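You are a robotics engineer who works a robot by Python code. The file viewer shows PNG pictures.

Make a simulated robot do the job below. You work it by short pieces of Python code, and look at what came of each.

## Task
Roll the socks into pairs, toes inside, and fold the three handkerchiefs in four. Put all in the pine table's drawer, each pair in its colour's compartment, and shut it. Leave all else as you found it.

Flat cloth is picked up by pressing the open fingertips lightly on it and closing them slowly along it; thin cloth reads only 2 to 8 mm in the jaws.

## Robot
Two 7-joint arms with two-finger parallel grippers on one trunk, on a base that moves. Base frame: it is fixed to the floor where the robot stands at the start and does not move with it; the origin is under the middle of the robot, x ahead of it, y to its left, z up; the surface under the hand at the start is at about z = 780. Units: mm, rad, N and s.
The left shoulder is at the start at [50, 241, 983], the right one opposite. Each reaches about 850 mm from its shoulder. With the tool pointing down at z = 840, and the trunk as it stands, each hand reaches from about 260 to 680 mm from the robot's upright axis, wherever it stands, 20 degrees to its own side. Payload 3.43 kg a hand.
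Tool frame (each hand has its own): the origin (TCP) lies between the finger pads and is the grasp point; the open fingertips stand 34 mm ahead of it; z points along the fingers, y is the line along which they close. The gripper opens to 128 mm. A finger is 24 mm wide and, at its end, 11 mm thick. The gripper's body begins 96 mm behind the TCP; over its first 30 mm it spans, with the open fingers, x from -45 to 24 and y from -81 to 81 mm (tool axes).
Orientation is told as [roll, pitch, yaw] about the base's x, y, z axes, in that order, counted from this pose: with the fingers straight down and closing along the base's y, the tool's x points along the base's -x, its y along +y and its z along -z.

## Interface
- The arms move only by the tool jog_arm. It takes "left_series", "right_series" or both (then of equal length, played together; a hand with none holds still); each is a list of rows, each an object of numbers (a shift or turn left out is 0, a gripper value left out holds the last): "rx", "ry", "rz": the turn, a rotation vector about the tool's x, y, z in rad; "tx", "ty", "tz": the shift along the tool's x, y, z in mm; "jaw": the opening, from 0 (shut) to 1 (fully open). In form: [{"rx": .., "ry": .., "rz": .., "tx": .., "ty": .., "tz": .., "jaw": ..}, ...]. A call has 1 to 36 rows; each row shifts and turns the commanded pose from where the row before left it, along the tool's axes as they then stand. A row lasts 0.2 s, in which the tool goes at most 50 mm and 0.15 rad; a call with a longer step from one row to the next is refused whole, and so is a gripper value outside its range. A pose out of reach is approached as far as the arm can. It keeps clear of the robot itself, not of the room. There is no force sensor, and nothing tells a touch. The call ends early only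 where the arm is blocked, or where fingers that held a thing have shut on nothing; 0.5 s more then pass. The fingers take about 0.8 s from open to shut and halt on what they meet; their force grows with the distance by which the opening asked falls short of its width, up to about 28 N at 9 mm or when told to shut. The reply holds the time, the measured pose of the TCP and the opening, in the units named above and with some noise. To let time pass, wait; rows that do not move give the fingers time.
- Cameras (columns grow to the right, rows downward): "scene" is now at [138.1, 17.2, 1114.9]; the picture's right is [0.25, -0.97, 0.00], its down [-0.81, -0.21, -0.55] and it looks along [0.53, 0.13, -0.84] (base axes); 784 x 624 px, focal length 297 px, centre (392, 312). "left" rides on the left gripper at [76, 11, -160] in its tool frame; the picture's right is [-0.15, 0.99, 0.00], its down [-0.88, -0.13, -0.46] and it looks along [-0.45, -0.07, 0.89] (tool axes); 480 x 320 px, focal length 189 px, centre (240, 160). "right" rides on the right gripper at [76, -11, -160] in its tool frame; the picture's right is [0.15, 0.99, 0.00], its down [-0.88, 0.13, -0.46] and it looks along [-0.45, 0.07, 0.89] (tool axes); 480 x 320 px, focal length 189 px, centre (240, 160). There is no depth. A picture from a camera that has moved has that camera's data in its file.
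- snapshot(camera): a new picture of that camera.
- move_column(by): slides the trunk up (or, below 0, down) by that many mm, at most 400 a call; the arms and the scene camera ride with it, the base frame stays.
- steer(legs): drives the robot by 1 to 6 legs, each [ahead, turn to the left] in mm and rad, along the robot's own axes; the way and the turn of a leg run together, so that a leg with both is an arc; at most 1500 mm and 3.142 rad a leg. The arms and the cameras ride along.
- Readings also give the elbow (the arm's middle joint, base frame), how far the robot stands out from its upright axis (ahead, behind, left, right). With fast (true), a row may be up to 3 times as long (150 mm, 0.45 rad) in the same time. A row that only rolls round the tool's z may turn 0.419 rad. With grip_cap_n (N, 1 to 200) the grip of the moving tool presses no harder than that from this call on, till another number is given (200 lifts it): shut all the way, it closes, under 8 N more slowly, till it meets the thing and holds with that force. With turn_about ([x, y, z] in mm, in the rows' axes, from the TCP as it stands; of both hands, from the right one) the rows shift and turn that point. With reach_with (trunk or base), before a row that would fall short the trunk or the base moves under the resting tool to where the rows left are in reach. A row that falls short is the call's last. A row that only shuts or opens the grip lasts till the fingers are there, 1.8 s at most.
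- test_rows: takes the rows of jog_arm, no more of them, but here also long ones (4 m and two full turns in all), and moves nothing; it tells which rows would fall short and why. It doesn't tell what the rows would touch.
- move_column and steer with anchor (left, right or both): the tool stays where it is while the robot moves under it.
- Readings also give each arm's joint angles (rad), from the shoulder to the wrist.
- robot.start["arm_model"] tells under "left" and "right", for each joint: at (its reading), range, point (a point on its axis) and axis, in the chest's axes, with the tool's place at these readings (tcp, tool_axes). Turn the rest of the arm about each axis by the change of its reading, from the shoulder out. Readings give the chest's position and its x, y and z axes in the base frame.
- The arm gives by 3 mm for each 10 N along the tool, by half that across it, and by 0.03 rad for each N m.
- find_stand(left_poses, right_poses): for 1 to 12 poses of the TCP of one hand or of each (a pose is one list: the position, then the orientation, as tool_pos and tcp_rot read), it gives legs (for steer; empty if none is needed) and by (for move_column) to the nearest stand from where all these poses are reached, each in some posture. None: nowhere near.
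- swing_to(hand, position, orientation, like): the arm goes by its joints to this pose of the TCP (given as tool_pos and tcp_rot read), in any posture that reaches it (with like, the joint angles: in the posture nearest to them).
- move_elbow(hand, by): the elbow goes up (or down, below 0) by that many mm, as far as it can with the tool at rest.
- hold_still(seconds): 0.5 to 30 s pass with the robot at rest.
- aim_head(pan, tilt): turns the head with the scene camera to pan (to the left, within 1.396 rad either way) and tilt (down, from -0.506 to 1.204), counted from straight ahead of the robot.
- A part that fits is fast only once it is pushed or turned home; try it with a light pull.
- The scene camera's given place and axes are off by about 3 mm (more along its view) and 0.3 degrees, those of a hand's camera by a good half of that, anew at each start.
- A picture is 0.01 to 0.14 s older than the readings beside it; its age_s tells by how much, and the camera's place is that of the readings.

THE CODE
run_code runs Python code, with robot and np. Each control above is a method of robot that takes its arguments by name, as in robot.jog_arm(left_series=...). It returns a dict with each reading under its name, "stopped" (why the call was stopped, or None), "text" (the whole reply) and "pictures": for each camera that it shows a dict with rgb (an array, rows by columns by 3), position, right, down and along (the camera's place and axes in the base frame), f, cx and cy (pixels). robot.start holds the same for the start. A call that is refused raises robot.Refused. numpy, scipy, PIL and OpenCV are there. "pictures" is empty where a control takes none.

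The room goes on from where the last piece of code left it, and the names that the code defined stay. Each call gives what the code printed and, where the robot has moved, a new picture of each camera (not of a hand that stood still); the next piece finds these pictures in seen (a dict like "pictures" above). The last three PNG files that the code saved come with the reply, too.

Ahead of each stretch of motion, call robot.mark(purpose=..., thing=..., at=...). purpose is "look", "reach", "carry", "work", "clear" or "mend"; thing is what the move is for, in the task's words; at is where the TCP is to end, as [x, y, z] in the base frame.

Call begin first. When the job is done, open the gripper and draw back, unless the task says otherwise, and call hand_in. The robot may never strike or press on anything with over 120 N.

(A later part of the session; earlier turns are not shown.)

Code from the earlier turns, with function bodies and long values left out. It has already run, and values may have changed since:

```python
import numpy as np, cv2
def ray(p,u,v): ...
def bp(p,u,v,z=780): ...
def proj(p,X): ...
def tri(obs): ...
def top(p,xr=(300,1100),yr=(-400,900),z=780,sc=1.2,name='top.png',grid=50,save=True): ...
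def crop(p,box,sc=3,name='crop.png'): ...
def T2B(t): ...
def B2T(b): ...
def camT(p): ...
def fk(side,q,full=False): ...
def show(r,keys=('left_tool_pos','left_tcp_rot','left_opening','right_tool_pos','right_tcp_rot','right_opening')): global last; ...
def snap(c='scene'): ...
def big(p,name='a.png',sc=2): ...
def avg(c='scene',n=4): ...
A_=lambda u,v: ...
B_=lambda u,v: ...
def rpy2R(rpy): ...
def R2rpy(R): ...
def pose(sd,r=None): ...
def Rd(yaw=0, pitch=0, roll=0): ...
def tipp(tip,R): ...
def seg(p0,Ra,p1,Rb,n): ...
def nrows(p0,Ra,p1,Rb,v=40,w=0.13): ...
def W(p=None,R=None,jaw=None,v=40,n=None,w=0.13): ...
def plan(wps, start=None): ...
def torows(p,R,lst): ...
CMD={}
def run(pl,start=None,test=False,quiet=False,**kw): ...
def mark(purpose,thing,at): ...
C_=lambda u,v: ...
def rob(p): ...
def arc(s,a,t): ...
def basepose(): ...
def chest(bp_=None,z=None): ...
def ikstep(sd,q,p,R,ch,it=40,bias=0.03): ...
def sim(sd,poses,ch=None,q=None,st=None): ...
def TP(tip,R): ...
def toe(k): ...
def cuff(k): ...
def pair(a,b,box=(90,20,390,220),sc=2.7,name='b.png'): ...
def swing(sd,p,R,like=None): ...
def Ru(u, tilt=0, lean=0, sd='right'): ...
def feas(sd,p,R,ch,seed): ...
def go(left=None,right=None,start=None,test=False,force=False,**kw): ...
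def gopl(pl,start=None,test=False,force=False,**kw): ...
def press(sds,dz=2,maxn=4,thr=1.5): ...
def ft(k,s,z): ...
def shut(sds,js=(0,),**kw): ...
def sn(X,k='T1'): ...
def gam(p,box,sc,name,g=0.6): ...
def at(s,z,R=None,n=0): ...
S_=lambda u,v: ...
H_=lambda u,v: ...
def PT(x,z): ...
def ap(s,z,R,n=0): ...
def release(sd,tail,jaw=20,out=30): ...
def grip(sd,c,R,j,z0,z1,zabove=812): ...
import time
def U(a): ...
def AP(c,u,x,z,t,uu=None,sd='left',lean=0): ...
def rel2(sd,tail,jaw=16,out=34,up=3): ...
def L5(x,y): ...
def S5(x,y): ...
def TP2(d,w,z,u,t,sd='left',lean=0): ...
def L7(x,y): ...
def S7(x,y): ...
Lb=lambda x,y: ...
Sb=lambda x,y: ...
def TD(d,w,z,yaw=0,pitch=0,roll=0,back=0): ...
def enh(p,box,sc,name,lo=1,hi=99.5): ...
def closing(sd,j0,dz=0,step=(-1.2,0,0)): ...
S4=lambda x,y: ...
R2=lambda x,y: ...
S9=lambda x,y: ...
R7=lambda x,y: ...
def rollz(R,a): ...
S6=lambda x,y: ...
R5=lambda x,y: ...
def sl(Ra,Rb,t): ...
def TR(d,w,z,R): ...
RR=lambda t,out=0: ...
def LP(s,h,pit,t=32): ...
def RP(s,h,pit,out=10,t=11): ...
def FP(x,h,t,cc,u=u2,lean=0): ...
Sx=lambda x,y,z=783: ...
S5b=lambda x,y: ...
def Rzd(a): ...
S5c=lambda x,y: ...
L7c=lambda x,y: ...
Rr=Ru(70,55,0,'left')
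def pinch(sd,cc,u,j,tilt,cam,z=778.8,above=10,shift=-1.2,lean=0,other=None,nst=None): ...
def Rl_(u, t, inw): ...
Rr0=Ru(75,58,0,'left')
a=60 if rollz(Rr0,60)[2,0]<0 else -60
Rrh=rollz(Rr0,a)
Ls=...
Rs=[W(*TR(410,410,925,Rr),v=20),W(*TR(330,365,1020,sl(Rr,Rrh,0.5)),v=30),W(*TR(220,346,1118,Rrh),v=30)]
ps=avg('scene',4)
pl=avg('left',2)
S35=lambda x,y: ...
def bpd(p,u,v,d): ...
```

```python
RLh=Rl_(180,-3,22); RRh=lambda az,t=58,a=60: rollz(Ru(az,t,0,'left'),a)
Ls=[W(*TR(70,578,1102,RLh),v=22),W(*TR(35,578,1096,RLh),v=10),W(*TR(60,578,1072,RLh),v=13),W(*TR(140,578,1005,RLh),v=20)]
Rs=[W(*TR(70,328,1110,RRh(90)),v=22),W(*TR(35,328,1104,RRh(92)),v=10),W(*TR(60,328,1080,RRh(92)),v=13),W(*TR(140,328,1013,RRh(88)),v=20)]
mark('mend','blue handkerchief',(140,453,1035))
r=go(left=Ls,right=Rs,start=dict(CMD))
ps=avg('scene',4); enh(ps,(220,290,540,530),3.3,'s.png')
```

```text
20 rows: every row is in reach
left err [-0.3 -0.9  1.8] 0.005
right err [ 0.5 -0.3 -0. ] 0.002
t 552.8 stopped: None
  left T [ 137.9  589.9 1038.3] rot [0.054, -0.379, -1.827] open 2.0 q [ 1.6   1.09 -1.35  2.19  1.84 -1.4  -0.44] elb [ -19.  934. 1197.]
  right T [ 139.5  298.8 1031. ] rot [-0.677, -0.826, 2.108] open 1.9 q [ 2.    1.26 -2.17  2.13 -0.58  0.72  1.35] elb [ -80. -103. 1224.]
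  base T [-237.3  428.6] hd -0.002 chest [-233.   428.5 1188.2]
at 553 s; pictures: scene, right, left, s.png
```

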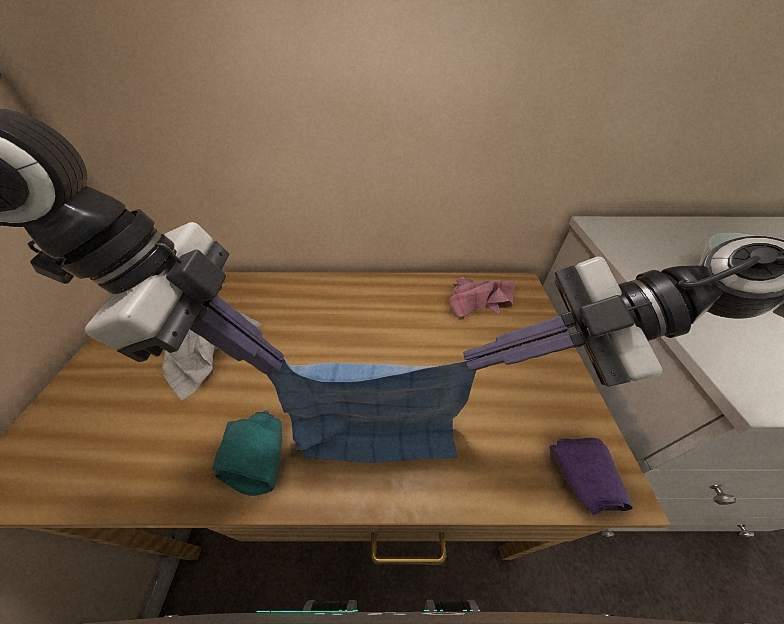

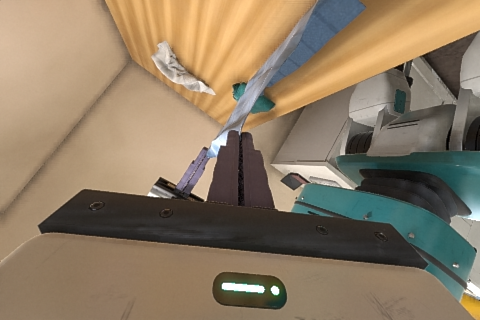

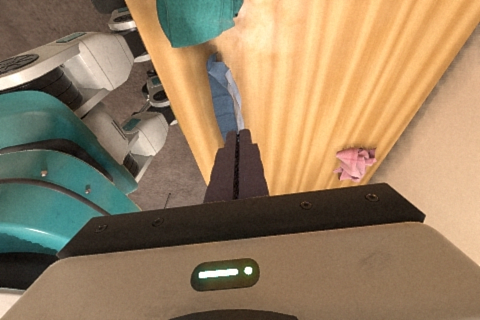

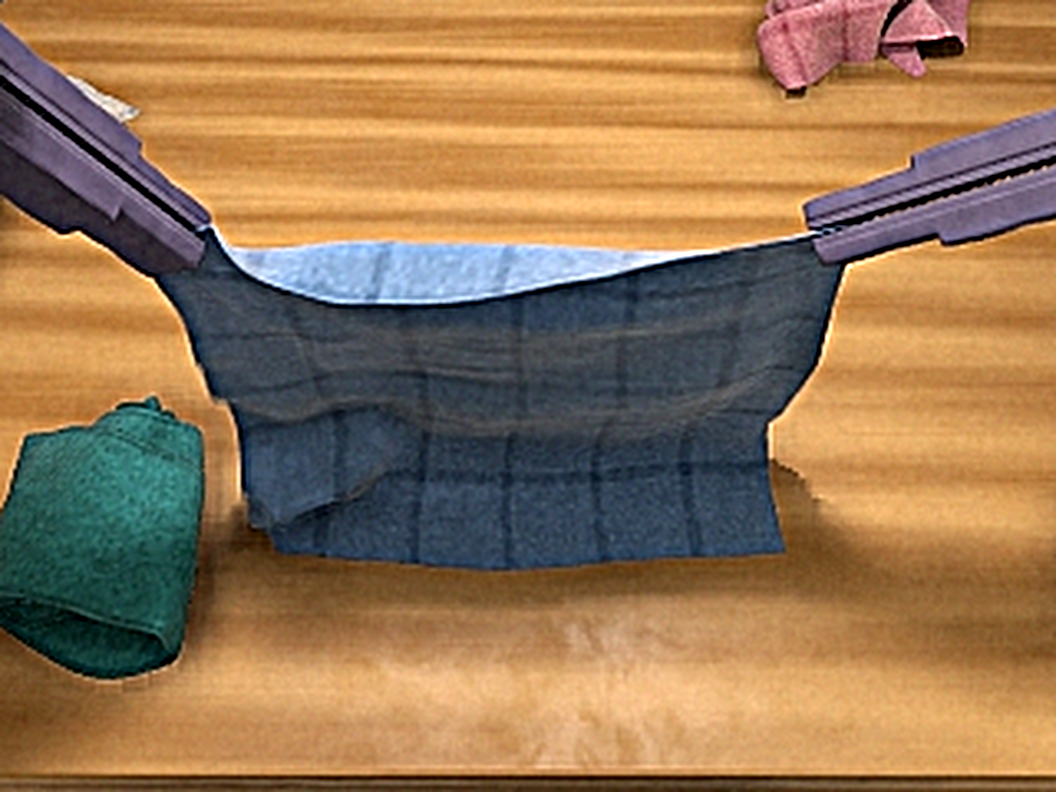

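```python
Ls=[W(*TR(310,578,850,Rl_(180,-12,22)),v=26),W(*TR(385,578,800,Rl_(180,-18,22)),v=18)]
Rs=[W(*TR(314,326,855,RRh(78,50)),v=26),W(*TR(390,326,802,RRh(72,46)),v=18)]
mark('mend','blue handkerchief',(378,453,830))
r=go(left=Ls,right=Rs,start=dict(CMD))
ps=avg('scene',4); top(ps,(40,430),(250,680),783,2.6,'t.png',20); pl=avg('left',2); pr=avg('right',2)
```

```text
14 rows: every row is in reach
left err [-0.6 -0.2  2. ] 0.001
right err [0.  0.3 0.4] 0.004
t 556.5 stopped: None
  left T [373.9 589.9 832. ] rot [0.313, -0.384, -1.826] open 1.9 q [ 1.23  0.66 -1.49  1.33  1.44 -0.89 -0.87] elb [  61.  843. 1103.]
  right T [382.4 303.1 826. ] rot [-0.478, -0.676, 1.696] open 1.9 q [ 1.41  0.53 -2.02  1.01 -0.41  0.68  1.14] elb [  86.   44. 1136.]
  base T [-237.3  428.6] hd -0.002 chest [-233.1  428.7 1188.2]
at 557 s; pictures: scene, right, left, t.png
```

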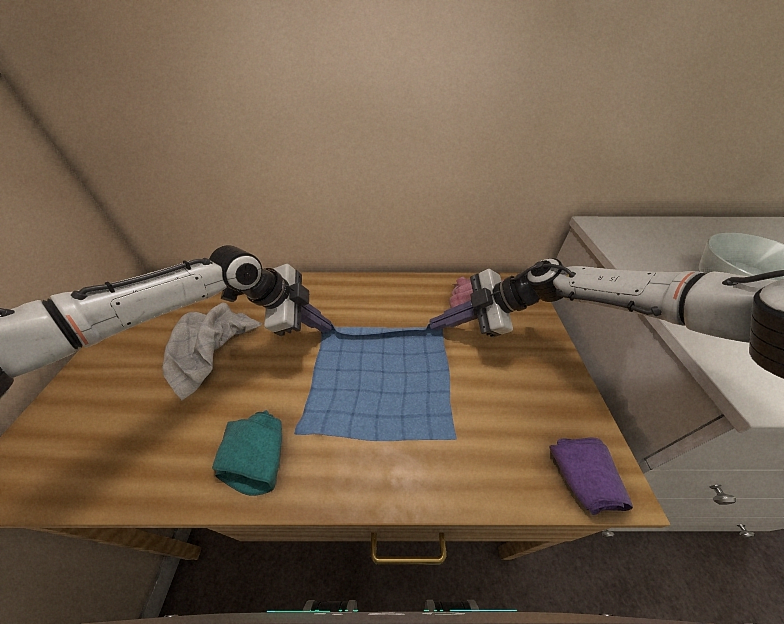

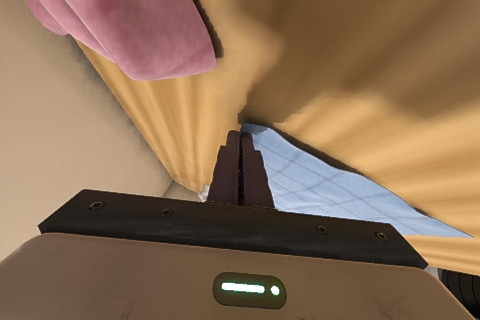

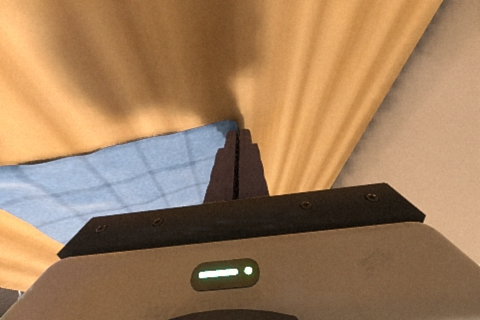

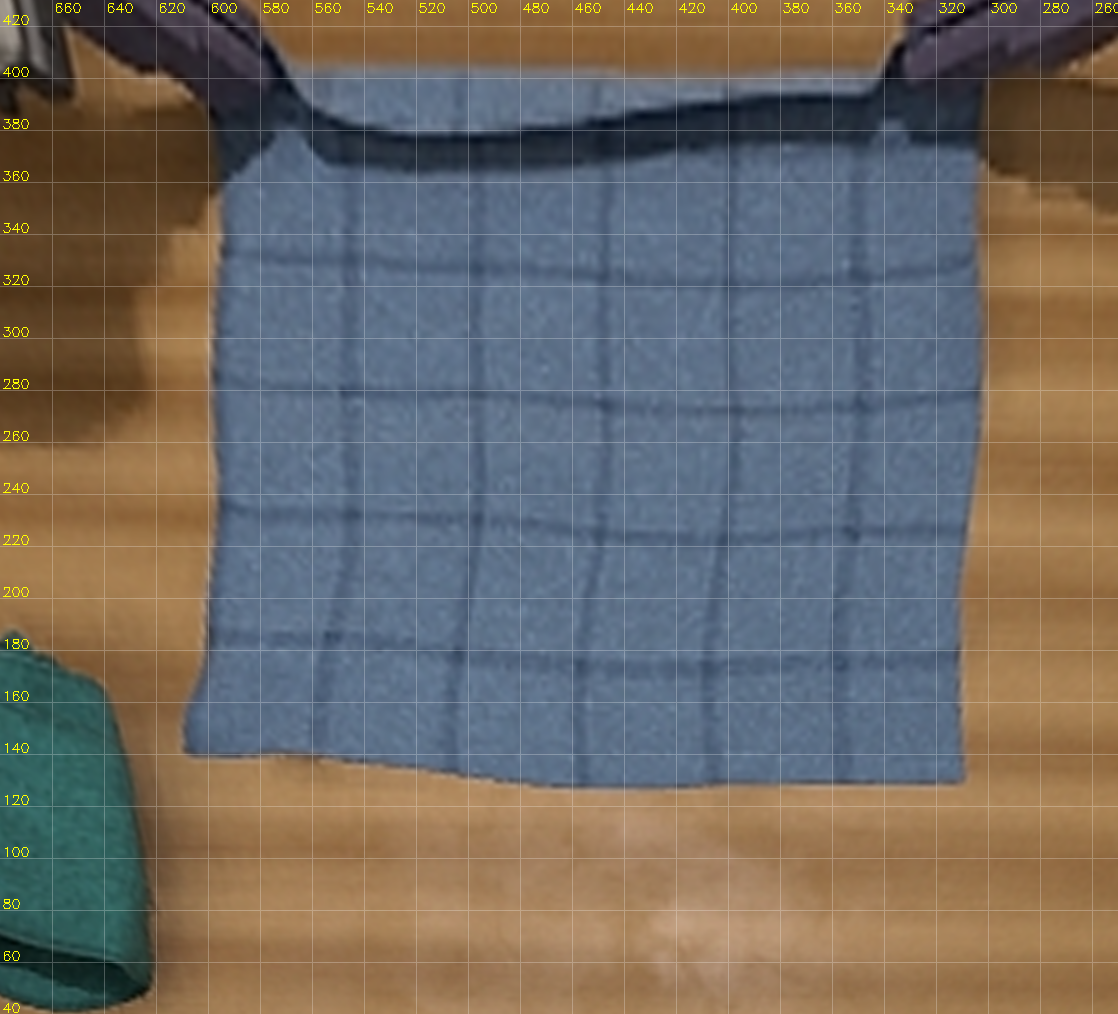

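```python
Ls=[W(*TR(350,582,848,Rl_(178,-20,20)),v=20),W(*TR(283,586,890,Rl_(172,-25,15)),v=20),W(*TR(215,589,850,Rl_(162,-33,7)),v=20),W(*TR(173,590,808,Rl_(155,-38,0)),v=16)]
Rs=[W(*TR(350,327,852,RRh(72,46,50)),v=20),W(*TR(278,329,898,RRh(71,46,35)),v=20),W(*TR(203,331,853,RRh(70,46,15)),v=20),W(*TR(156,332,808,RRh(68,46,0)),v=16)]
mark('work','blue handkerchief',(150,460,832))
r=go(left=Ls,right=Rs,start=dict(CMD))
ps=avg('scene',4); top(ps,(60,340),(250,680),785,2.6,'t.png',20); pl=avg('left',4); pr=avg('right',4); enh(ps,(270,340,490,470),5,'s.png')
```

```text
19 rows: every row is in reach
left err [-0.4 -0.1  1.6] 0.004
right err [0.8 0.2 0.4] 0.004
t 561.0 stopped: None
  left T [153.6 598.7 836.4] rot [0.66, -0.002, -2.264] open 1.9 q [ 1.06  1.12 -1.75  2.39  0.3  -0.99 -0.36] elb [ -48.  940. 1109.]
  right T [147.6 309.6 832. ] rot [-0.801, 0.002, 2.498] open 1.9 q [ 1.46  1.07 -2.16  2.13 -2.1   0.23  1.65] elb [ -25.  -77. 1157.]
  base T [-237.3  428.6] hd -0.002 chest [-233.   428.6 1186.4]
at 561 s; pictures: scene, right, left, t.png, s.png
```

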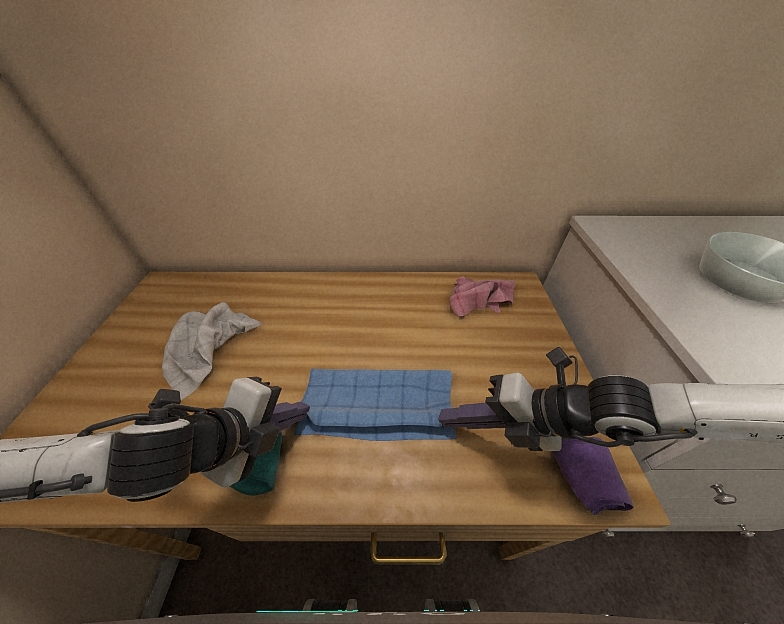

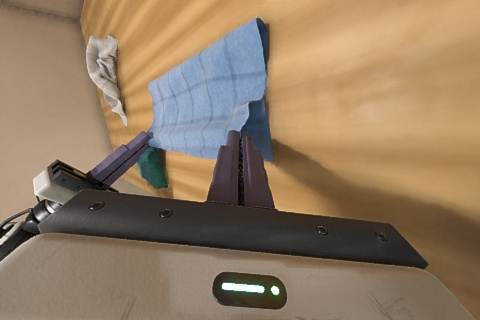

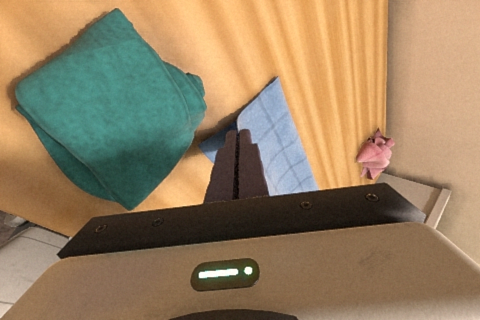

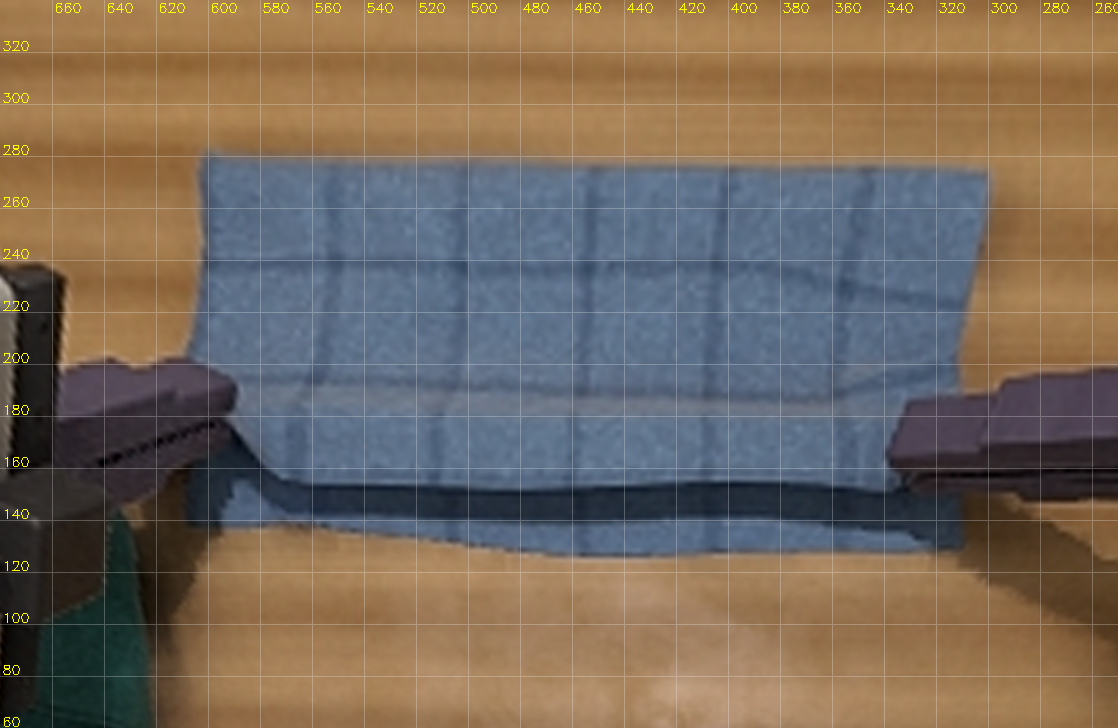

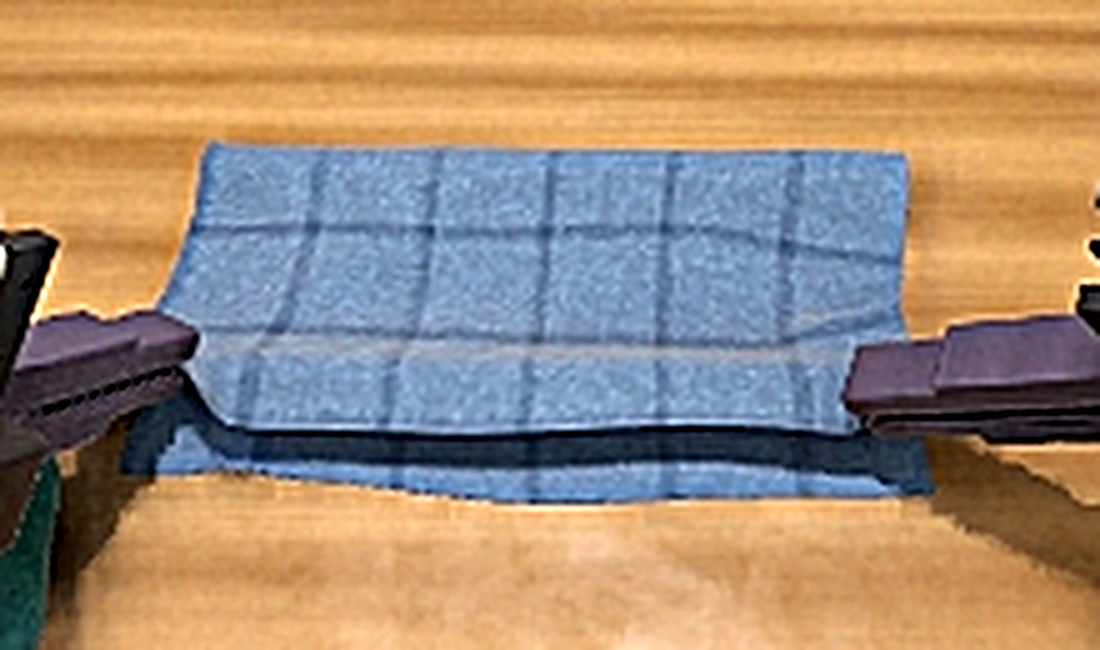

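```python
RLl=Rl_(155,-38,0); RRl=RRh(68,46,0)
pL=np.array([165,590,794.]); pR=np.array([148,332,796.]); aL=RLl[:,2]; aR=RRl[:,2]
oL=np.array([-0.45,0.85,0.28]); oR=np.array([-0.3,-0.85,0.42])
Ls=[W(*TR(*pL,RLl),v=8),W(*TR(*(pL+[0,1.2,0.5]),RLl),jaw=14,n=1),W(*TR(*(pL+[0,2.5,1]),RLl),jaw=14,n=1),W(*TR(*(pL-aL*14+[0,6,-3]),RLl),n=2),W(*TR(*(pL-aL*36+[0,10,-3]),RLl),n=2),W(*TR(160,625,880,Rl_(140,-20,0)),jaw=30,v=25)]
Rs=[W(*TR(*pR,RRl),v=8),W(*TR(*(pR+[0,-1.2,0.5]),RRl),jaw=14,n=1),W(*TR(*(pR+[0,-2.5,1]),RRl),jaw=14,n=1),W(*TR(*(pR+oR*16),RRl),n=2),W(*TR(*(pR+oR*38),RRl),n=2),W(*TR(190,250,880,RRh(50,36,0)),jaw=30,v=25)]
mark('work','blue handkerchief',(150,460,820))
r=go(left=Ls,right=Rs,start=dict(CMD))
ps=avg('scene',4); top(ps,(60,340),(250,680),785,2.6,'t.png',20); pl=avg('left',4); pr=avg('right',4); enh(ps,(270,340,490,470),5,'s.png')
```

```text
13 rows: every row is in reach
left err [ 0.  -0.2  1.7] 0.006
right err [ 0.3 -0.1  0.8] 0.004
t 564.4 stopped: None
  left T [151.1 632.3 913.6] rot [0.347, -0.005, -2.527] open 29.9 q [ 1.45  1.19 -1.65  2.33  1.25 -1.15 -1.07] elb [ -48.  949. 1171.]
  right T [177.4 234.6 908.3] rot [-0.63, 0.003, 2.185] open 29.8 q [ 1.64  1.28 -2.    2.28 -1.94  0.66  1.81] elb [ -79. -105. 1188.]
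  base T [-237.3  428.6] hd -0.002 chest [-233.   428.7 1188.5]
at 564 s; pictures: scene, right, left, t.png, s.png
```

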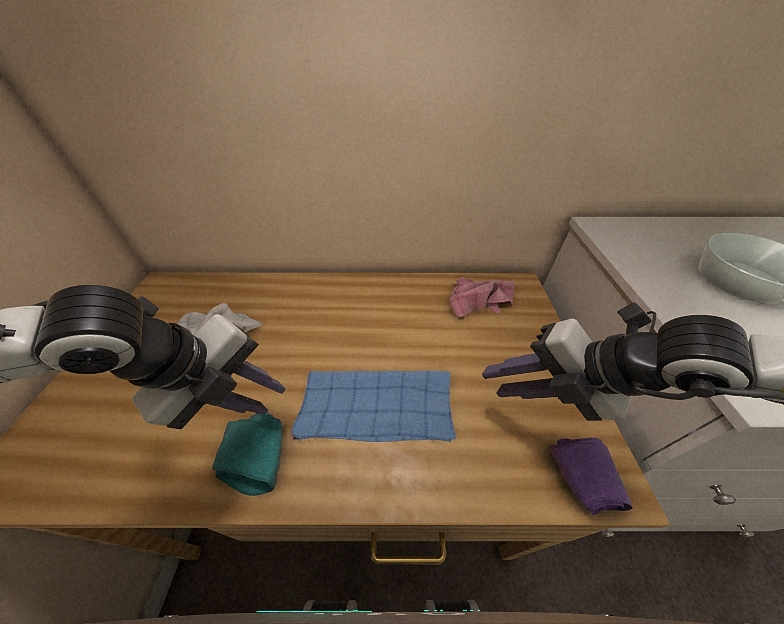

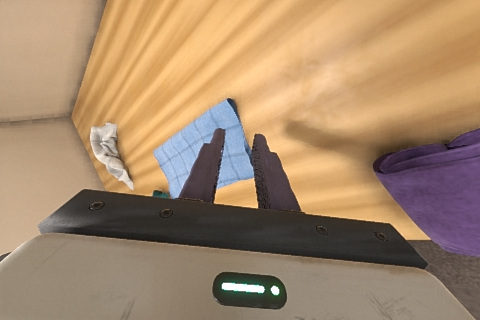

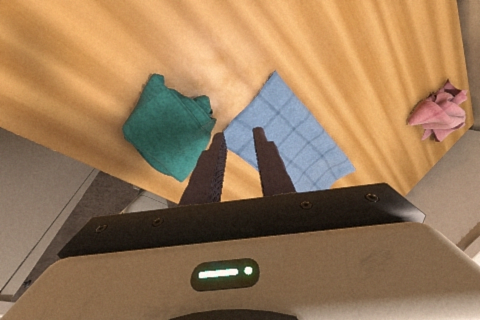

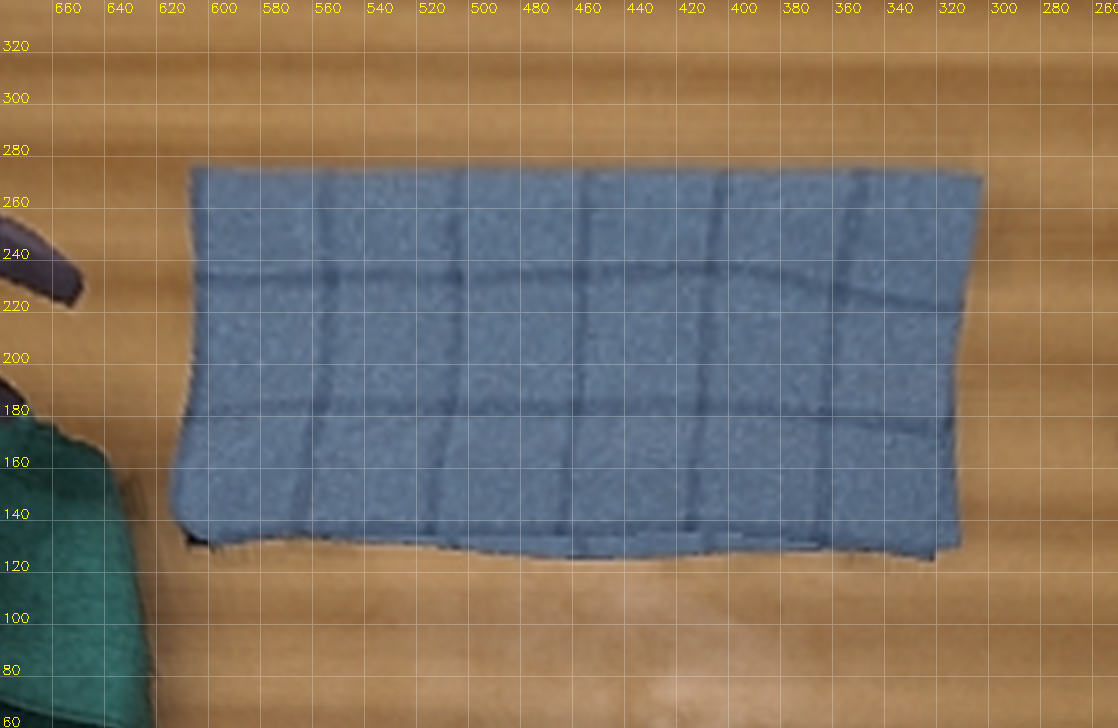

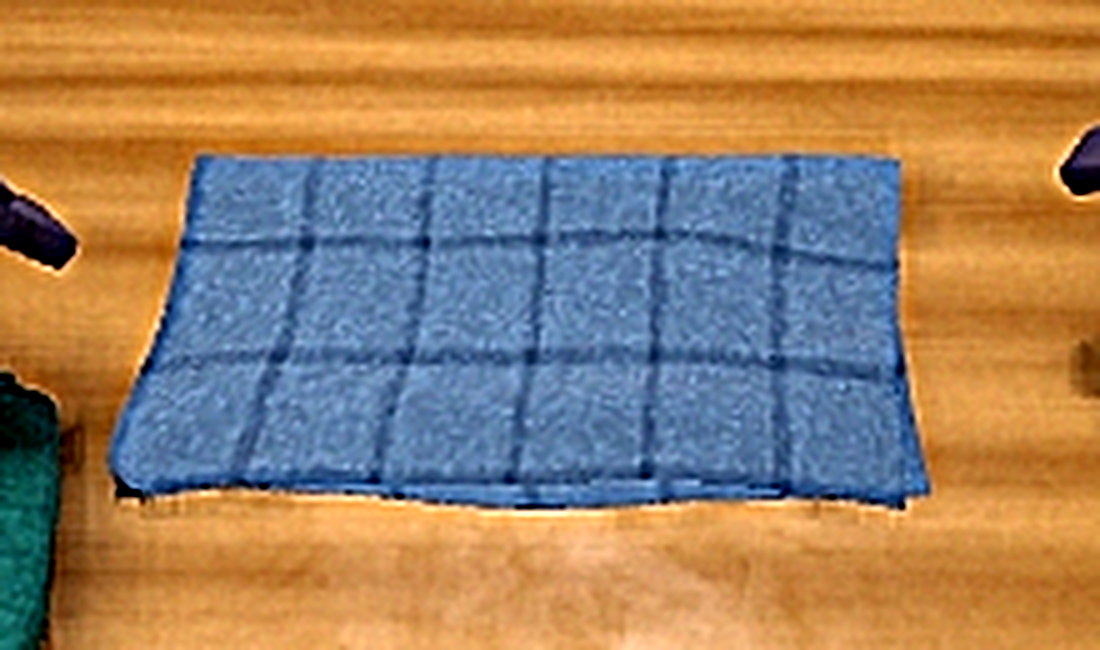

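```python
c=np.array([180,334.]); u2=90
Rl=Ru(u2,2.5,0,'right')
mark('reach','blue handkerchief',(180,334,813))
r=go(left=[W(*TR(178,500,865,sl(CMD['left'][1],Rl,0.5)),jaw=48,v=35,w=0.145),W(*TR(180,338,815,Rl),jaw=48,v=35,w=0.145)],
     right=[W(*TR(330,200,900,Ru(15,28,0,'left')),jaw=36,v=35),W(*TR(470,215,880,Ru(0,30,0,'left')),v=35)],start=dict(CMD))
pl=avg('left',4); top(pl,(110,290),(280,400),783,5,'l.png',10); pr=avg('right',6); enh(pr,(170,0,330,190),5.5,'r.png')
```

```text
16 rows: every row is in reach
left err [-0.7 -0.3  1. ] 0.009
right err [-0.2  1.   0.7] 0.004
t 568.1 stopped: None
  left T [179.3 336.3 850. ] rot [0.051, 0.004, -0.258] open 47.9 q [ 1.2  -0.11 -1.46  1.29  1.17 -1.66  1.38] elb [ 104.  616. 1082.]
  right T [452.8 216.  910.1] rot [-0.525, -0.002, 1.318] open 35.9 q [ 1.59  0.52 -1.86  1.21 -1.85  0.93  2.42] elb [  95.   50. 1188.]
  base T [-237.3  428.6] hd -0.002 chest [-233.2  428.7 1189.3]
at 568 s; pictures: scene, right, left, l.png, r.png
```

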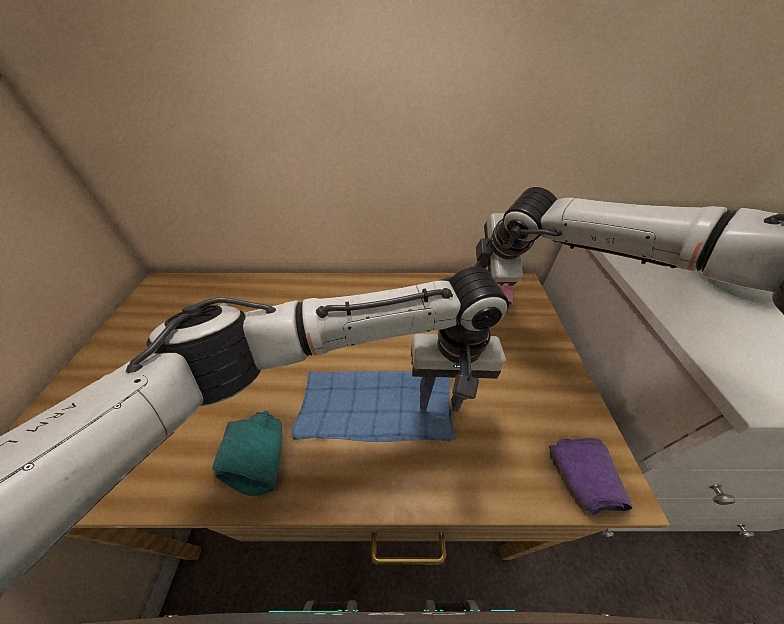

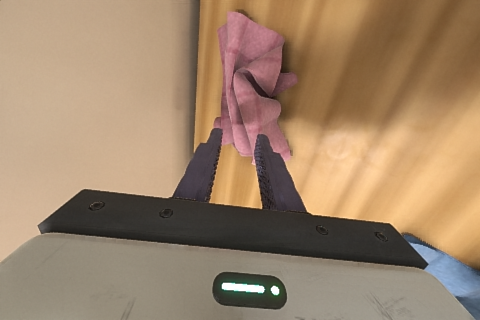

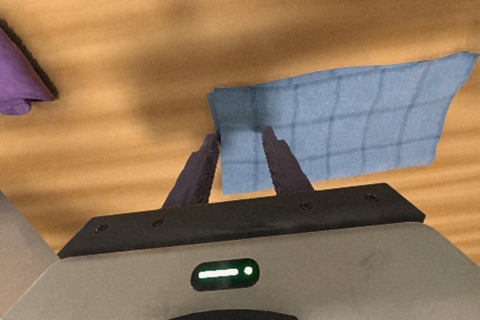

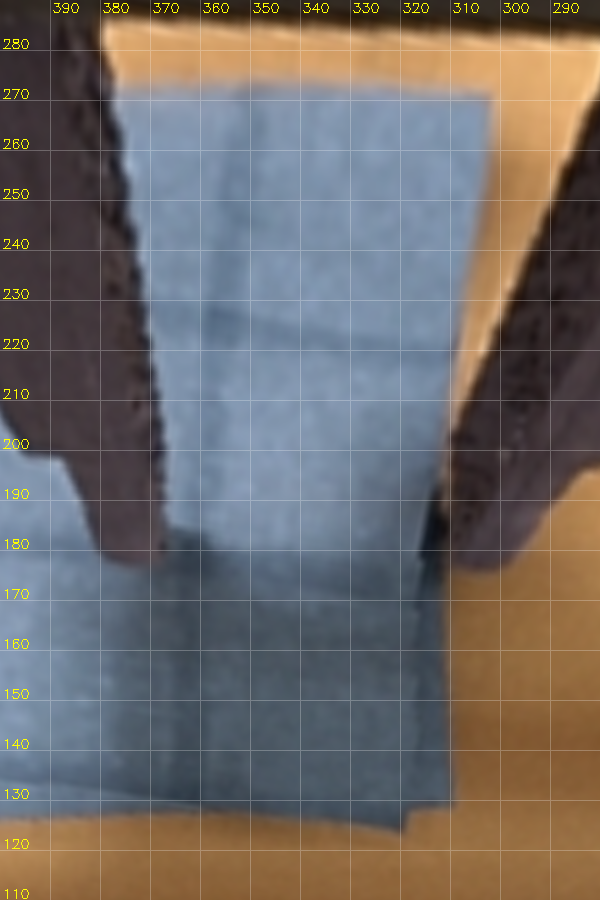

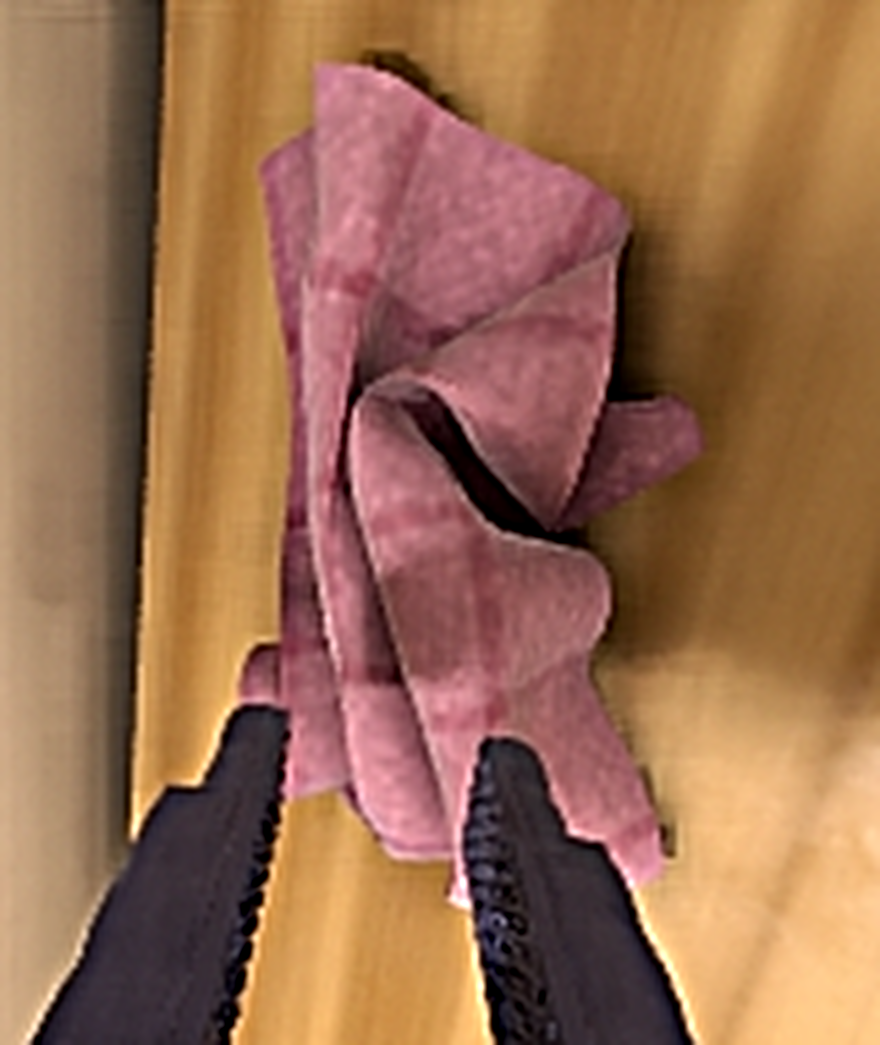

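```python
ps=avg('scene',3); pl=avg('left',3)
big(ps,'s.png',1.5); big(pl,'l.png',2)
```

```text
at 568 s; pictures: s.png, l.png
```

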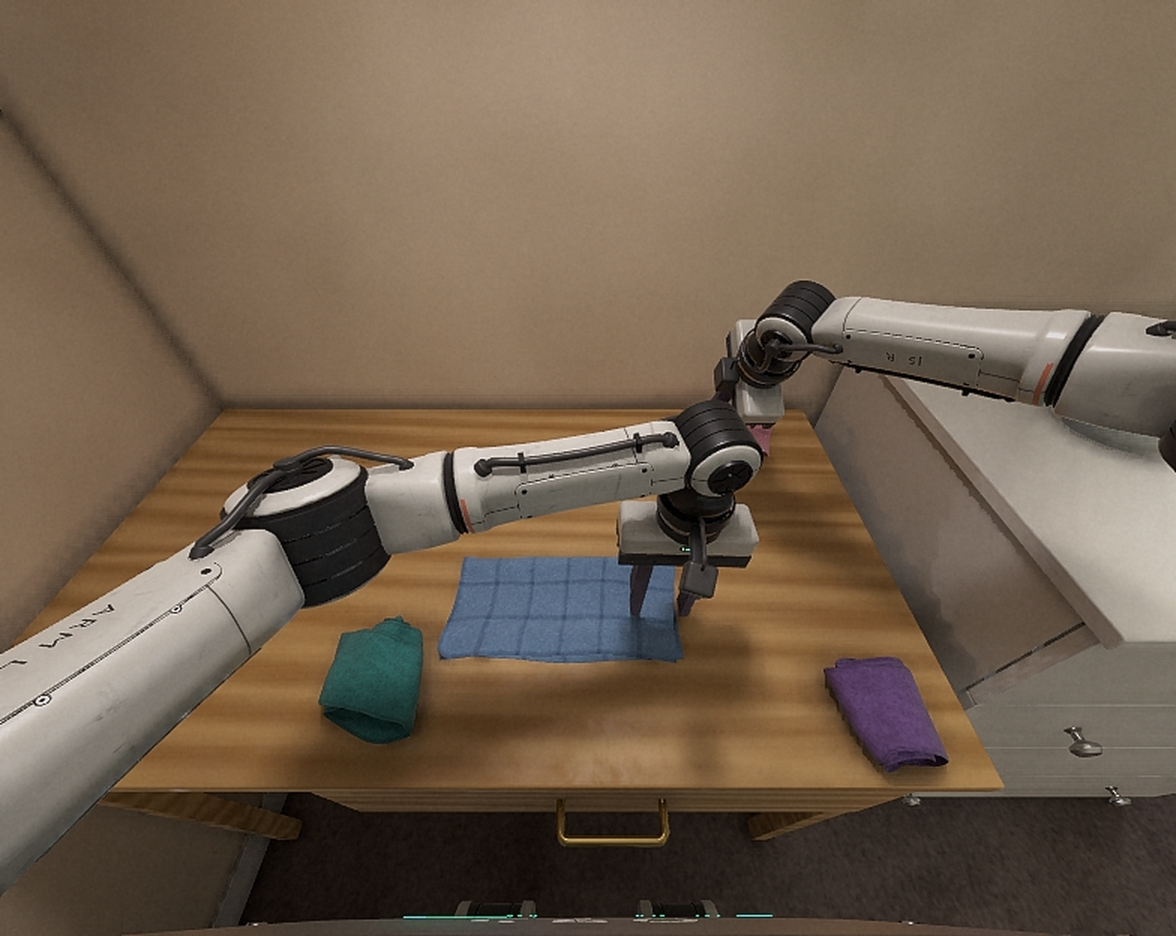

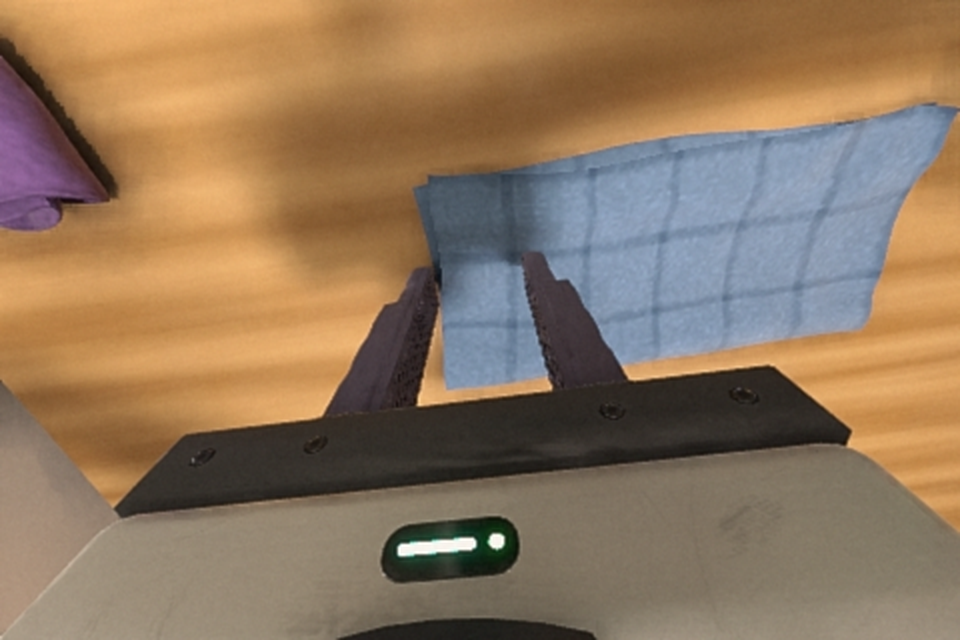

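```python
mark('reach','blue handkerchief',(180,332,813))
r=pinch('left',(180,332),90,48,2.5,'right',z=778.8)
```

```text
12 rows: every row is in reach
left err [-0.2  0.5  2.5] 0.006
t 570.8 stopped: None
  left T [179.8 320.3 815.1] rot [0.049, 0.002, -0.257] open 10.7 q [ 1.17 -0.17 -1.51  1.18  1.15 -1.58  1.35] elb [  96.  597. 1071.]
  right T [453.  215.  910.2] rot [-0.527, -0.002, 1.318] open 35.9 q [ 1.59  0.52 -1.86  1.21 -1.86  0.92  2.42] elb [  94.   49. 1188.]
  base T [-237.3  428.6] hd -0.002 chest [-233.2  428.7 1188.6]
at 571 s; pictures: scene, left
```

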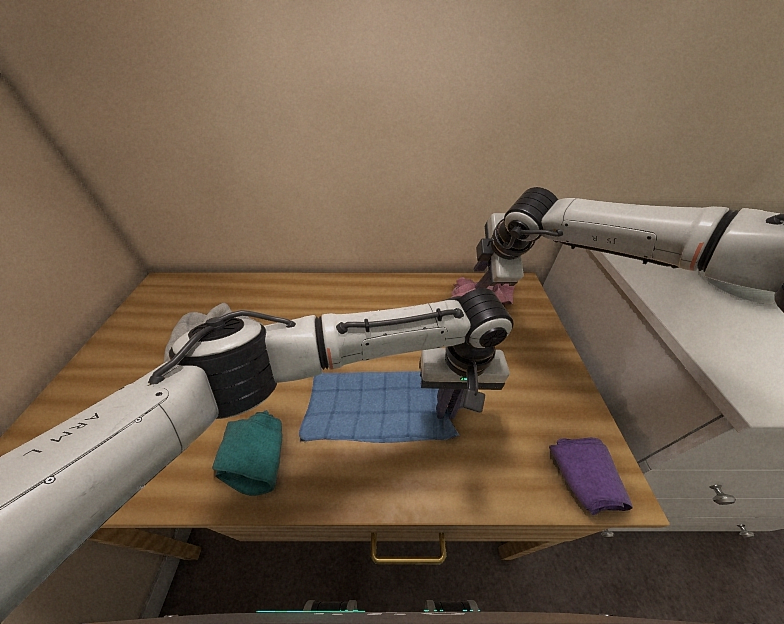

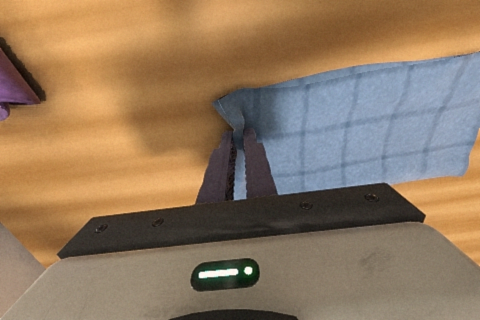

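```python
pl=avg('left',4); ps=avg('scene',3)
gam(pl,(170,60,330,220),6,'l.png'); top(ps,(60,360),(250,680),781,2.4,'s.png')
r=robot.snapshot(camera='left'); print({k:v for k,v in r.items() if 'open' in k or 'jaw' in k})
```

```text
{}
at 571 s; pictures: l.png, s.png
```

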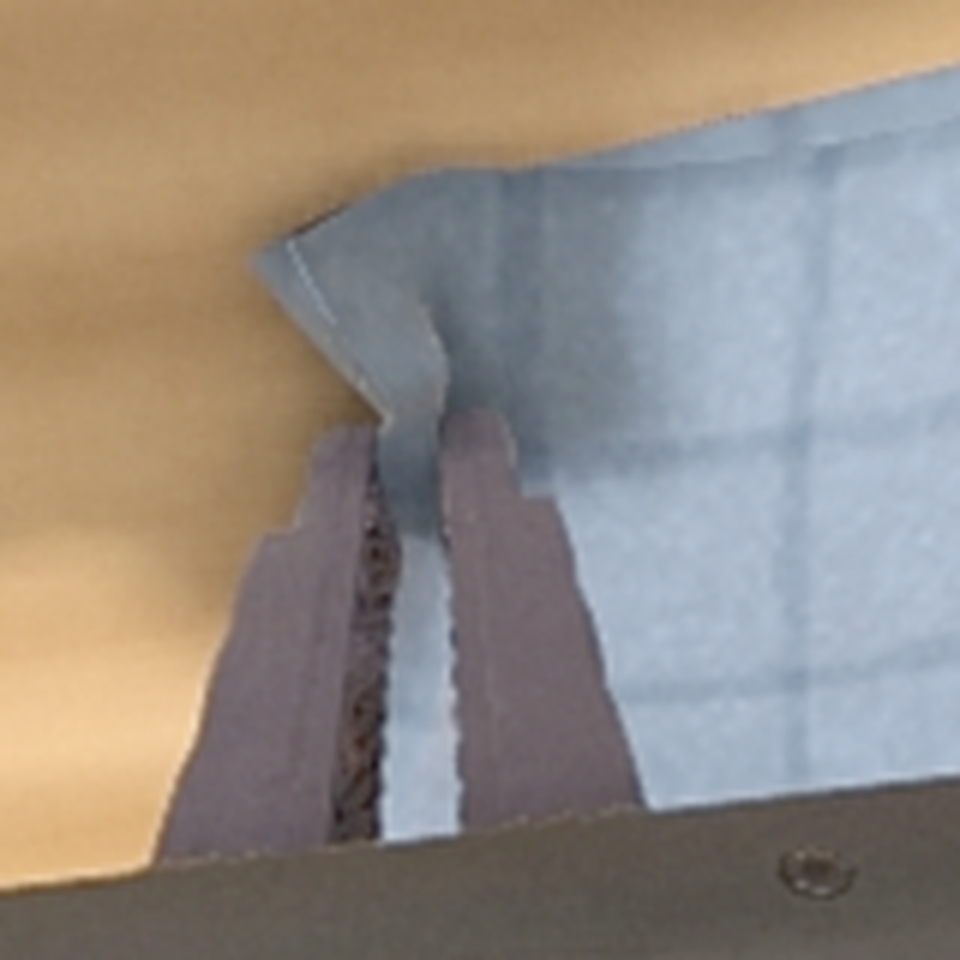

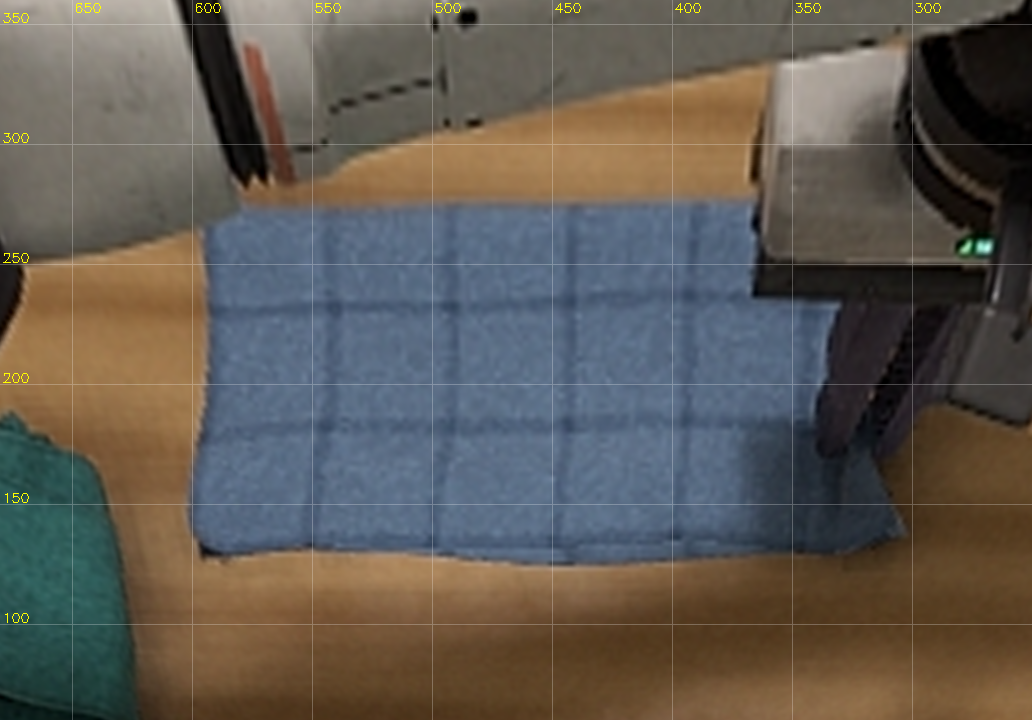

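```python
cc=(180,322)
mark('work','blue handkerchief',(180,580,830))
ws=[W(*FP(x,h,t,cc,u=90),v=28) for x,h,t in [(10,25,0),(55,68,-12),(112,92,-25),(175,72,-35),(232,30,-42)]]
r=go(left=ws,start=dict(CMD))
pl=avg('left',3); ps=avg('scene',3)
big(pl,'l.png',2); top(ps,(60,360),(350,780),781,2.4,'s.png')
```

```text
14 rows: every row is in reach
left err [-0.3  0.3  2.3] 0.005
t 574.1 stopped: None
  left T [179.7 577.  838.6] rot [-0.729, -0.002, -0.255] open 10.9 q [ 0.7   0.99 -1.03  1.82  1.71 -1.02  0.52] elb [ -54.  920. 1055.]
  right T [453.1 214.7 909.9] rot [-0.527, -0.002, 1.318] open 35.9 q [ 1.59  0.52 -1.86  1.21 -1.85  0.93  2.42] elb [  94.   49. 1187.]
  base T [-237.3  428.6] hd -0.002 chest [-233.   428.5 1188.3]
at 574 s; pictures: scene, left, l.png, s.png
```

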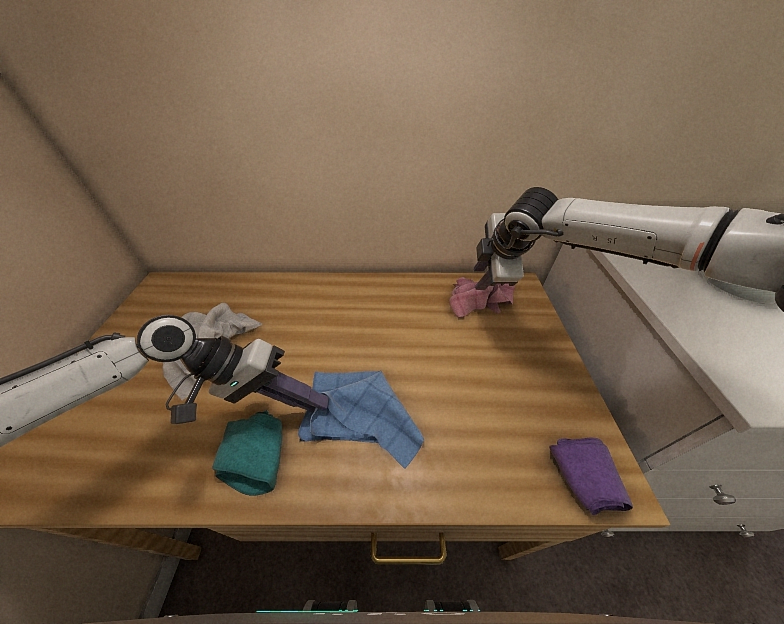

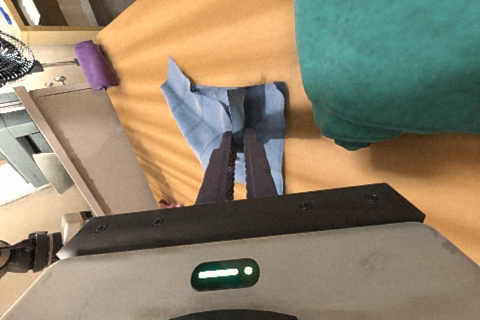

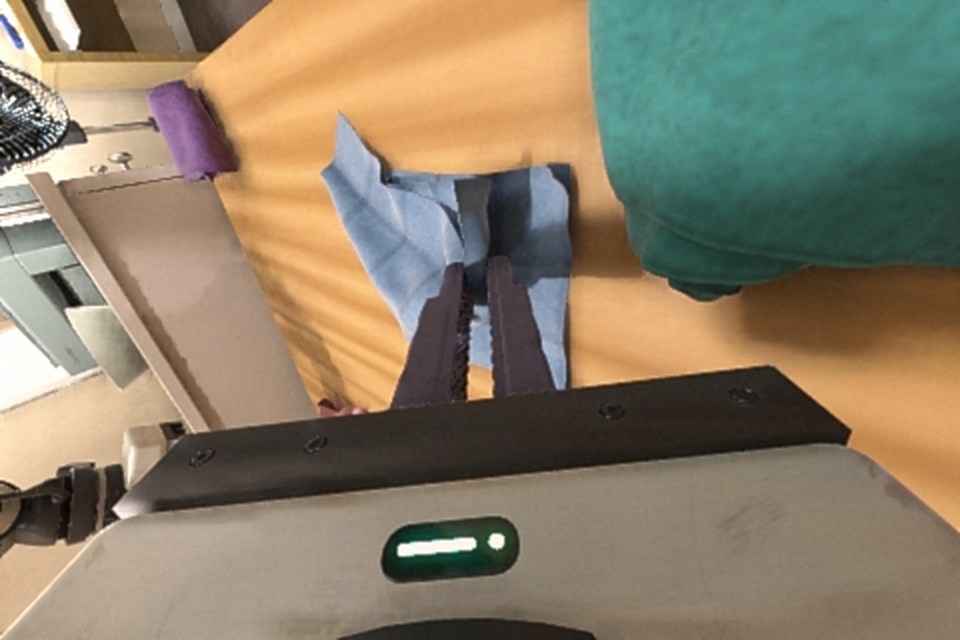

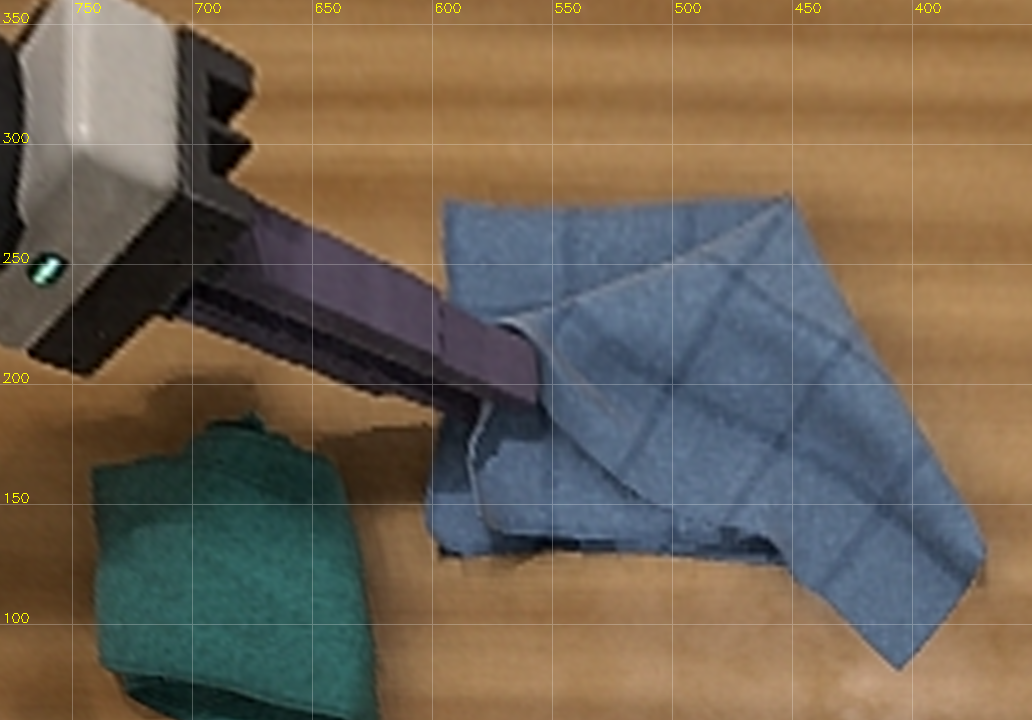

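```python
pl=avg('left',4); ps=avg('scene',4)
gam(ps,(290,360,440,480),7,'s.png'); gam(pl,(150,45,300,165),7,'l.png')
print(bp(pl,170.5,55.5,782), bp(ps,405.5,467.5,782), tri([(pl,170.5,55.5),(ps,405.5,467.5)]))
print(bp(pl,161,86,785), bp(ps,424,441,785), tri([(pl,161,86),(ps,424,441)]))
```

```text
[ 80.99365478 411.02783153 782.        ] [ 81.65412145 403.97243457 782.        ] (array([ 81.53285532, 404.12389438, 778.38522639]), [array([-0.1,  0.9]), array([-0.2,  0.8])])
[120.23621684 359.61199257 785.        ] [125.09454425 368.87157038 785.        ] (array([121.23032698, 369.76898378, 790.73408925]), [array([-0.1,  1. ]), array([-0.1,  1. ])])
at 574 s; pictures: s.png, l.png
```

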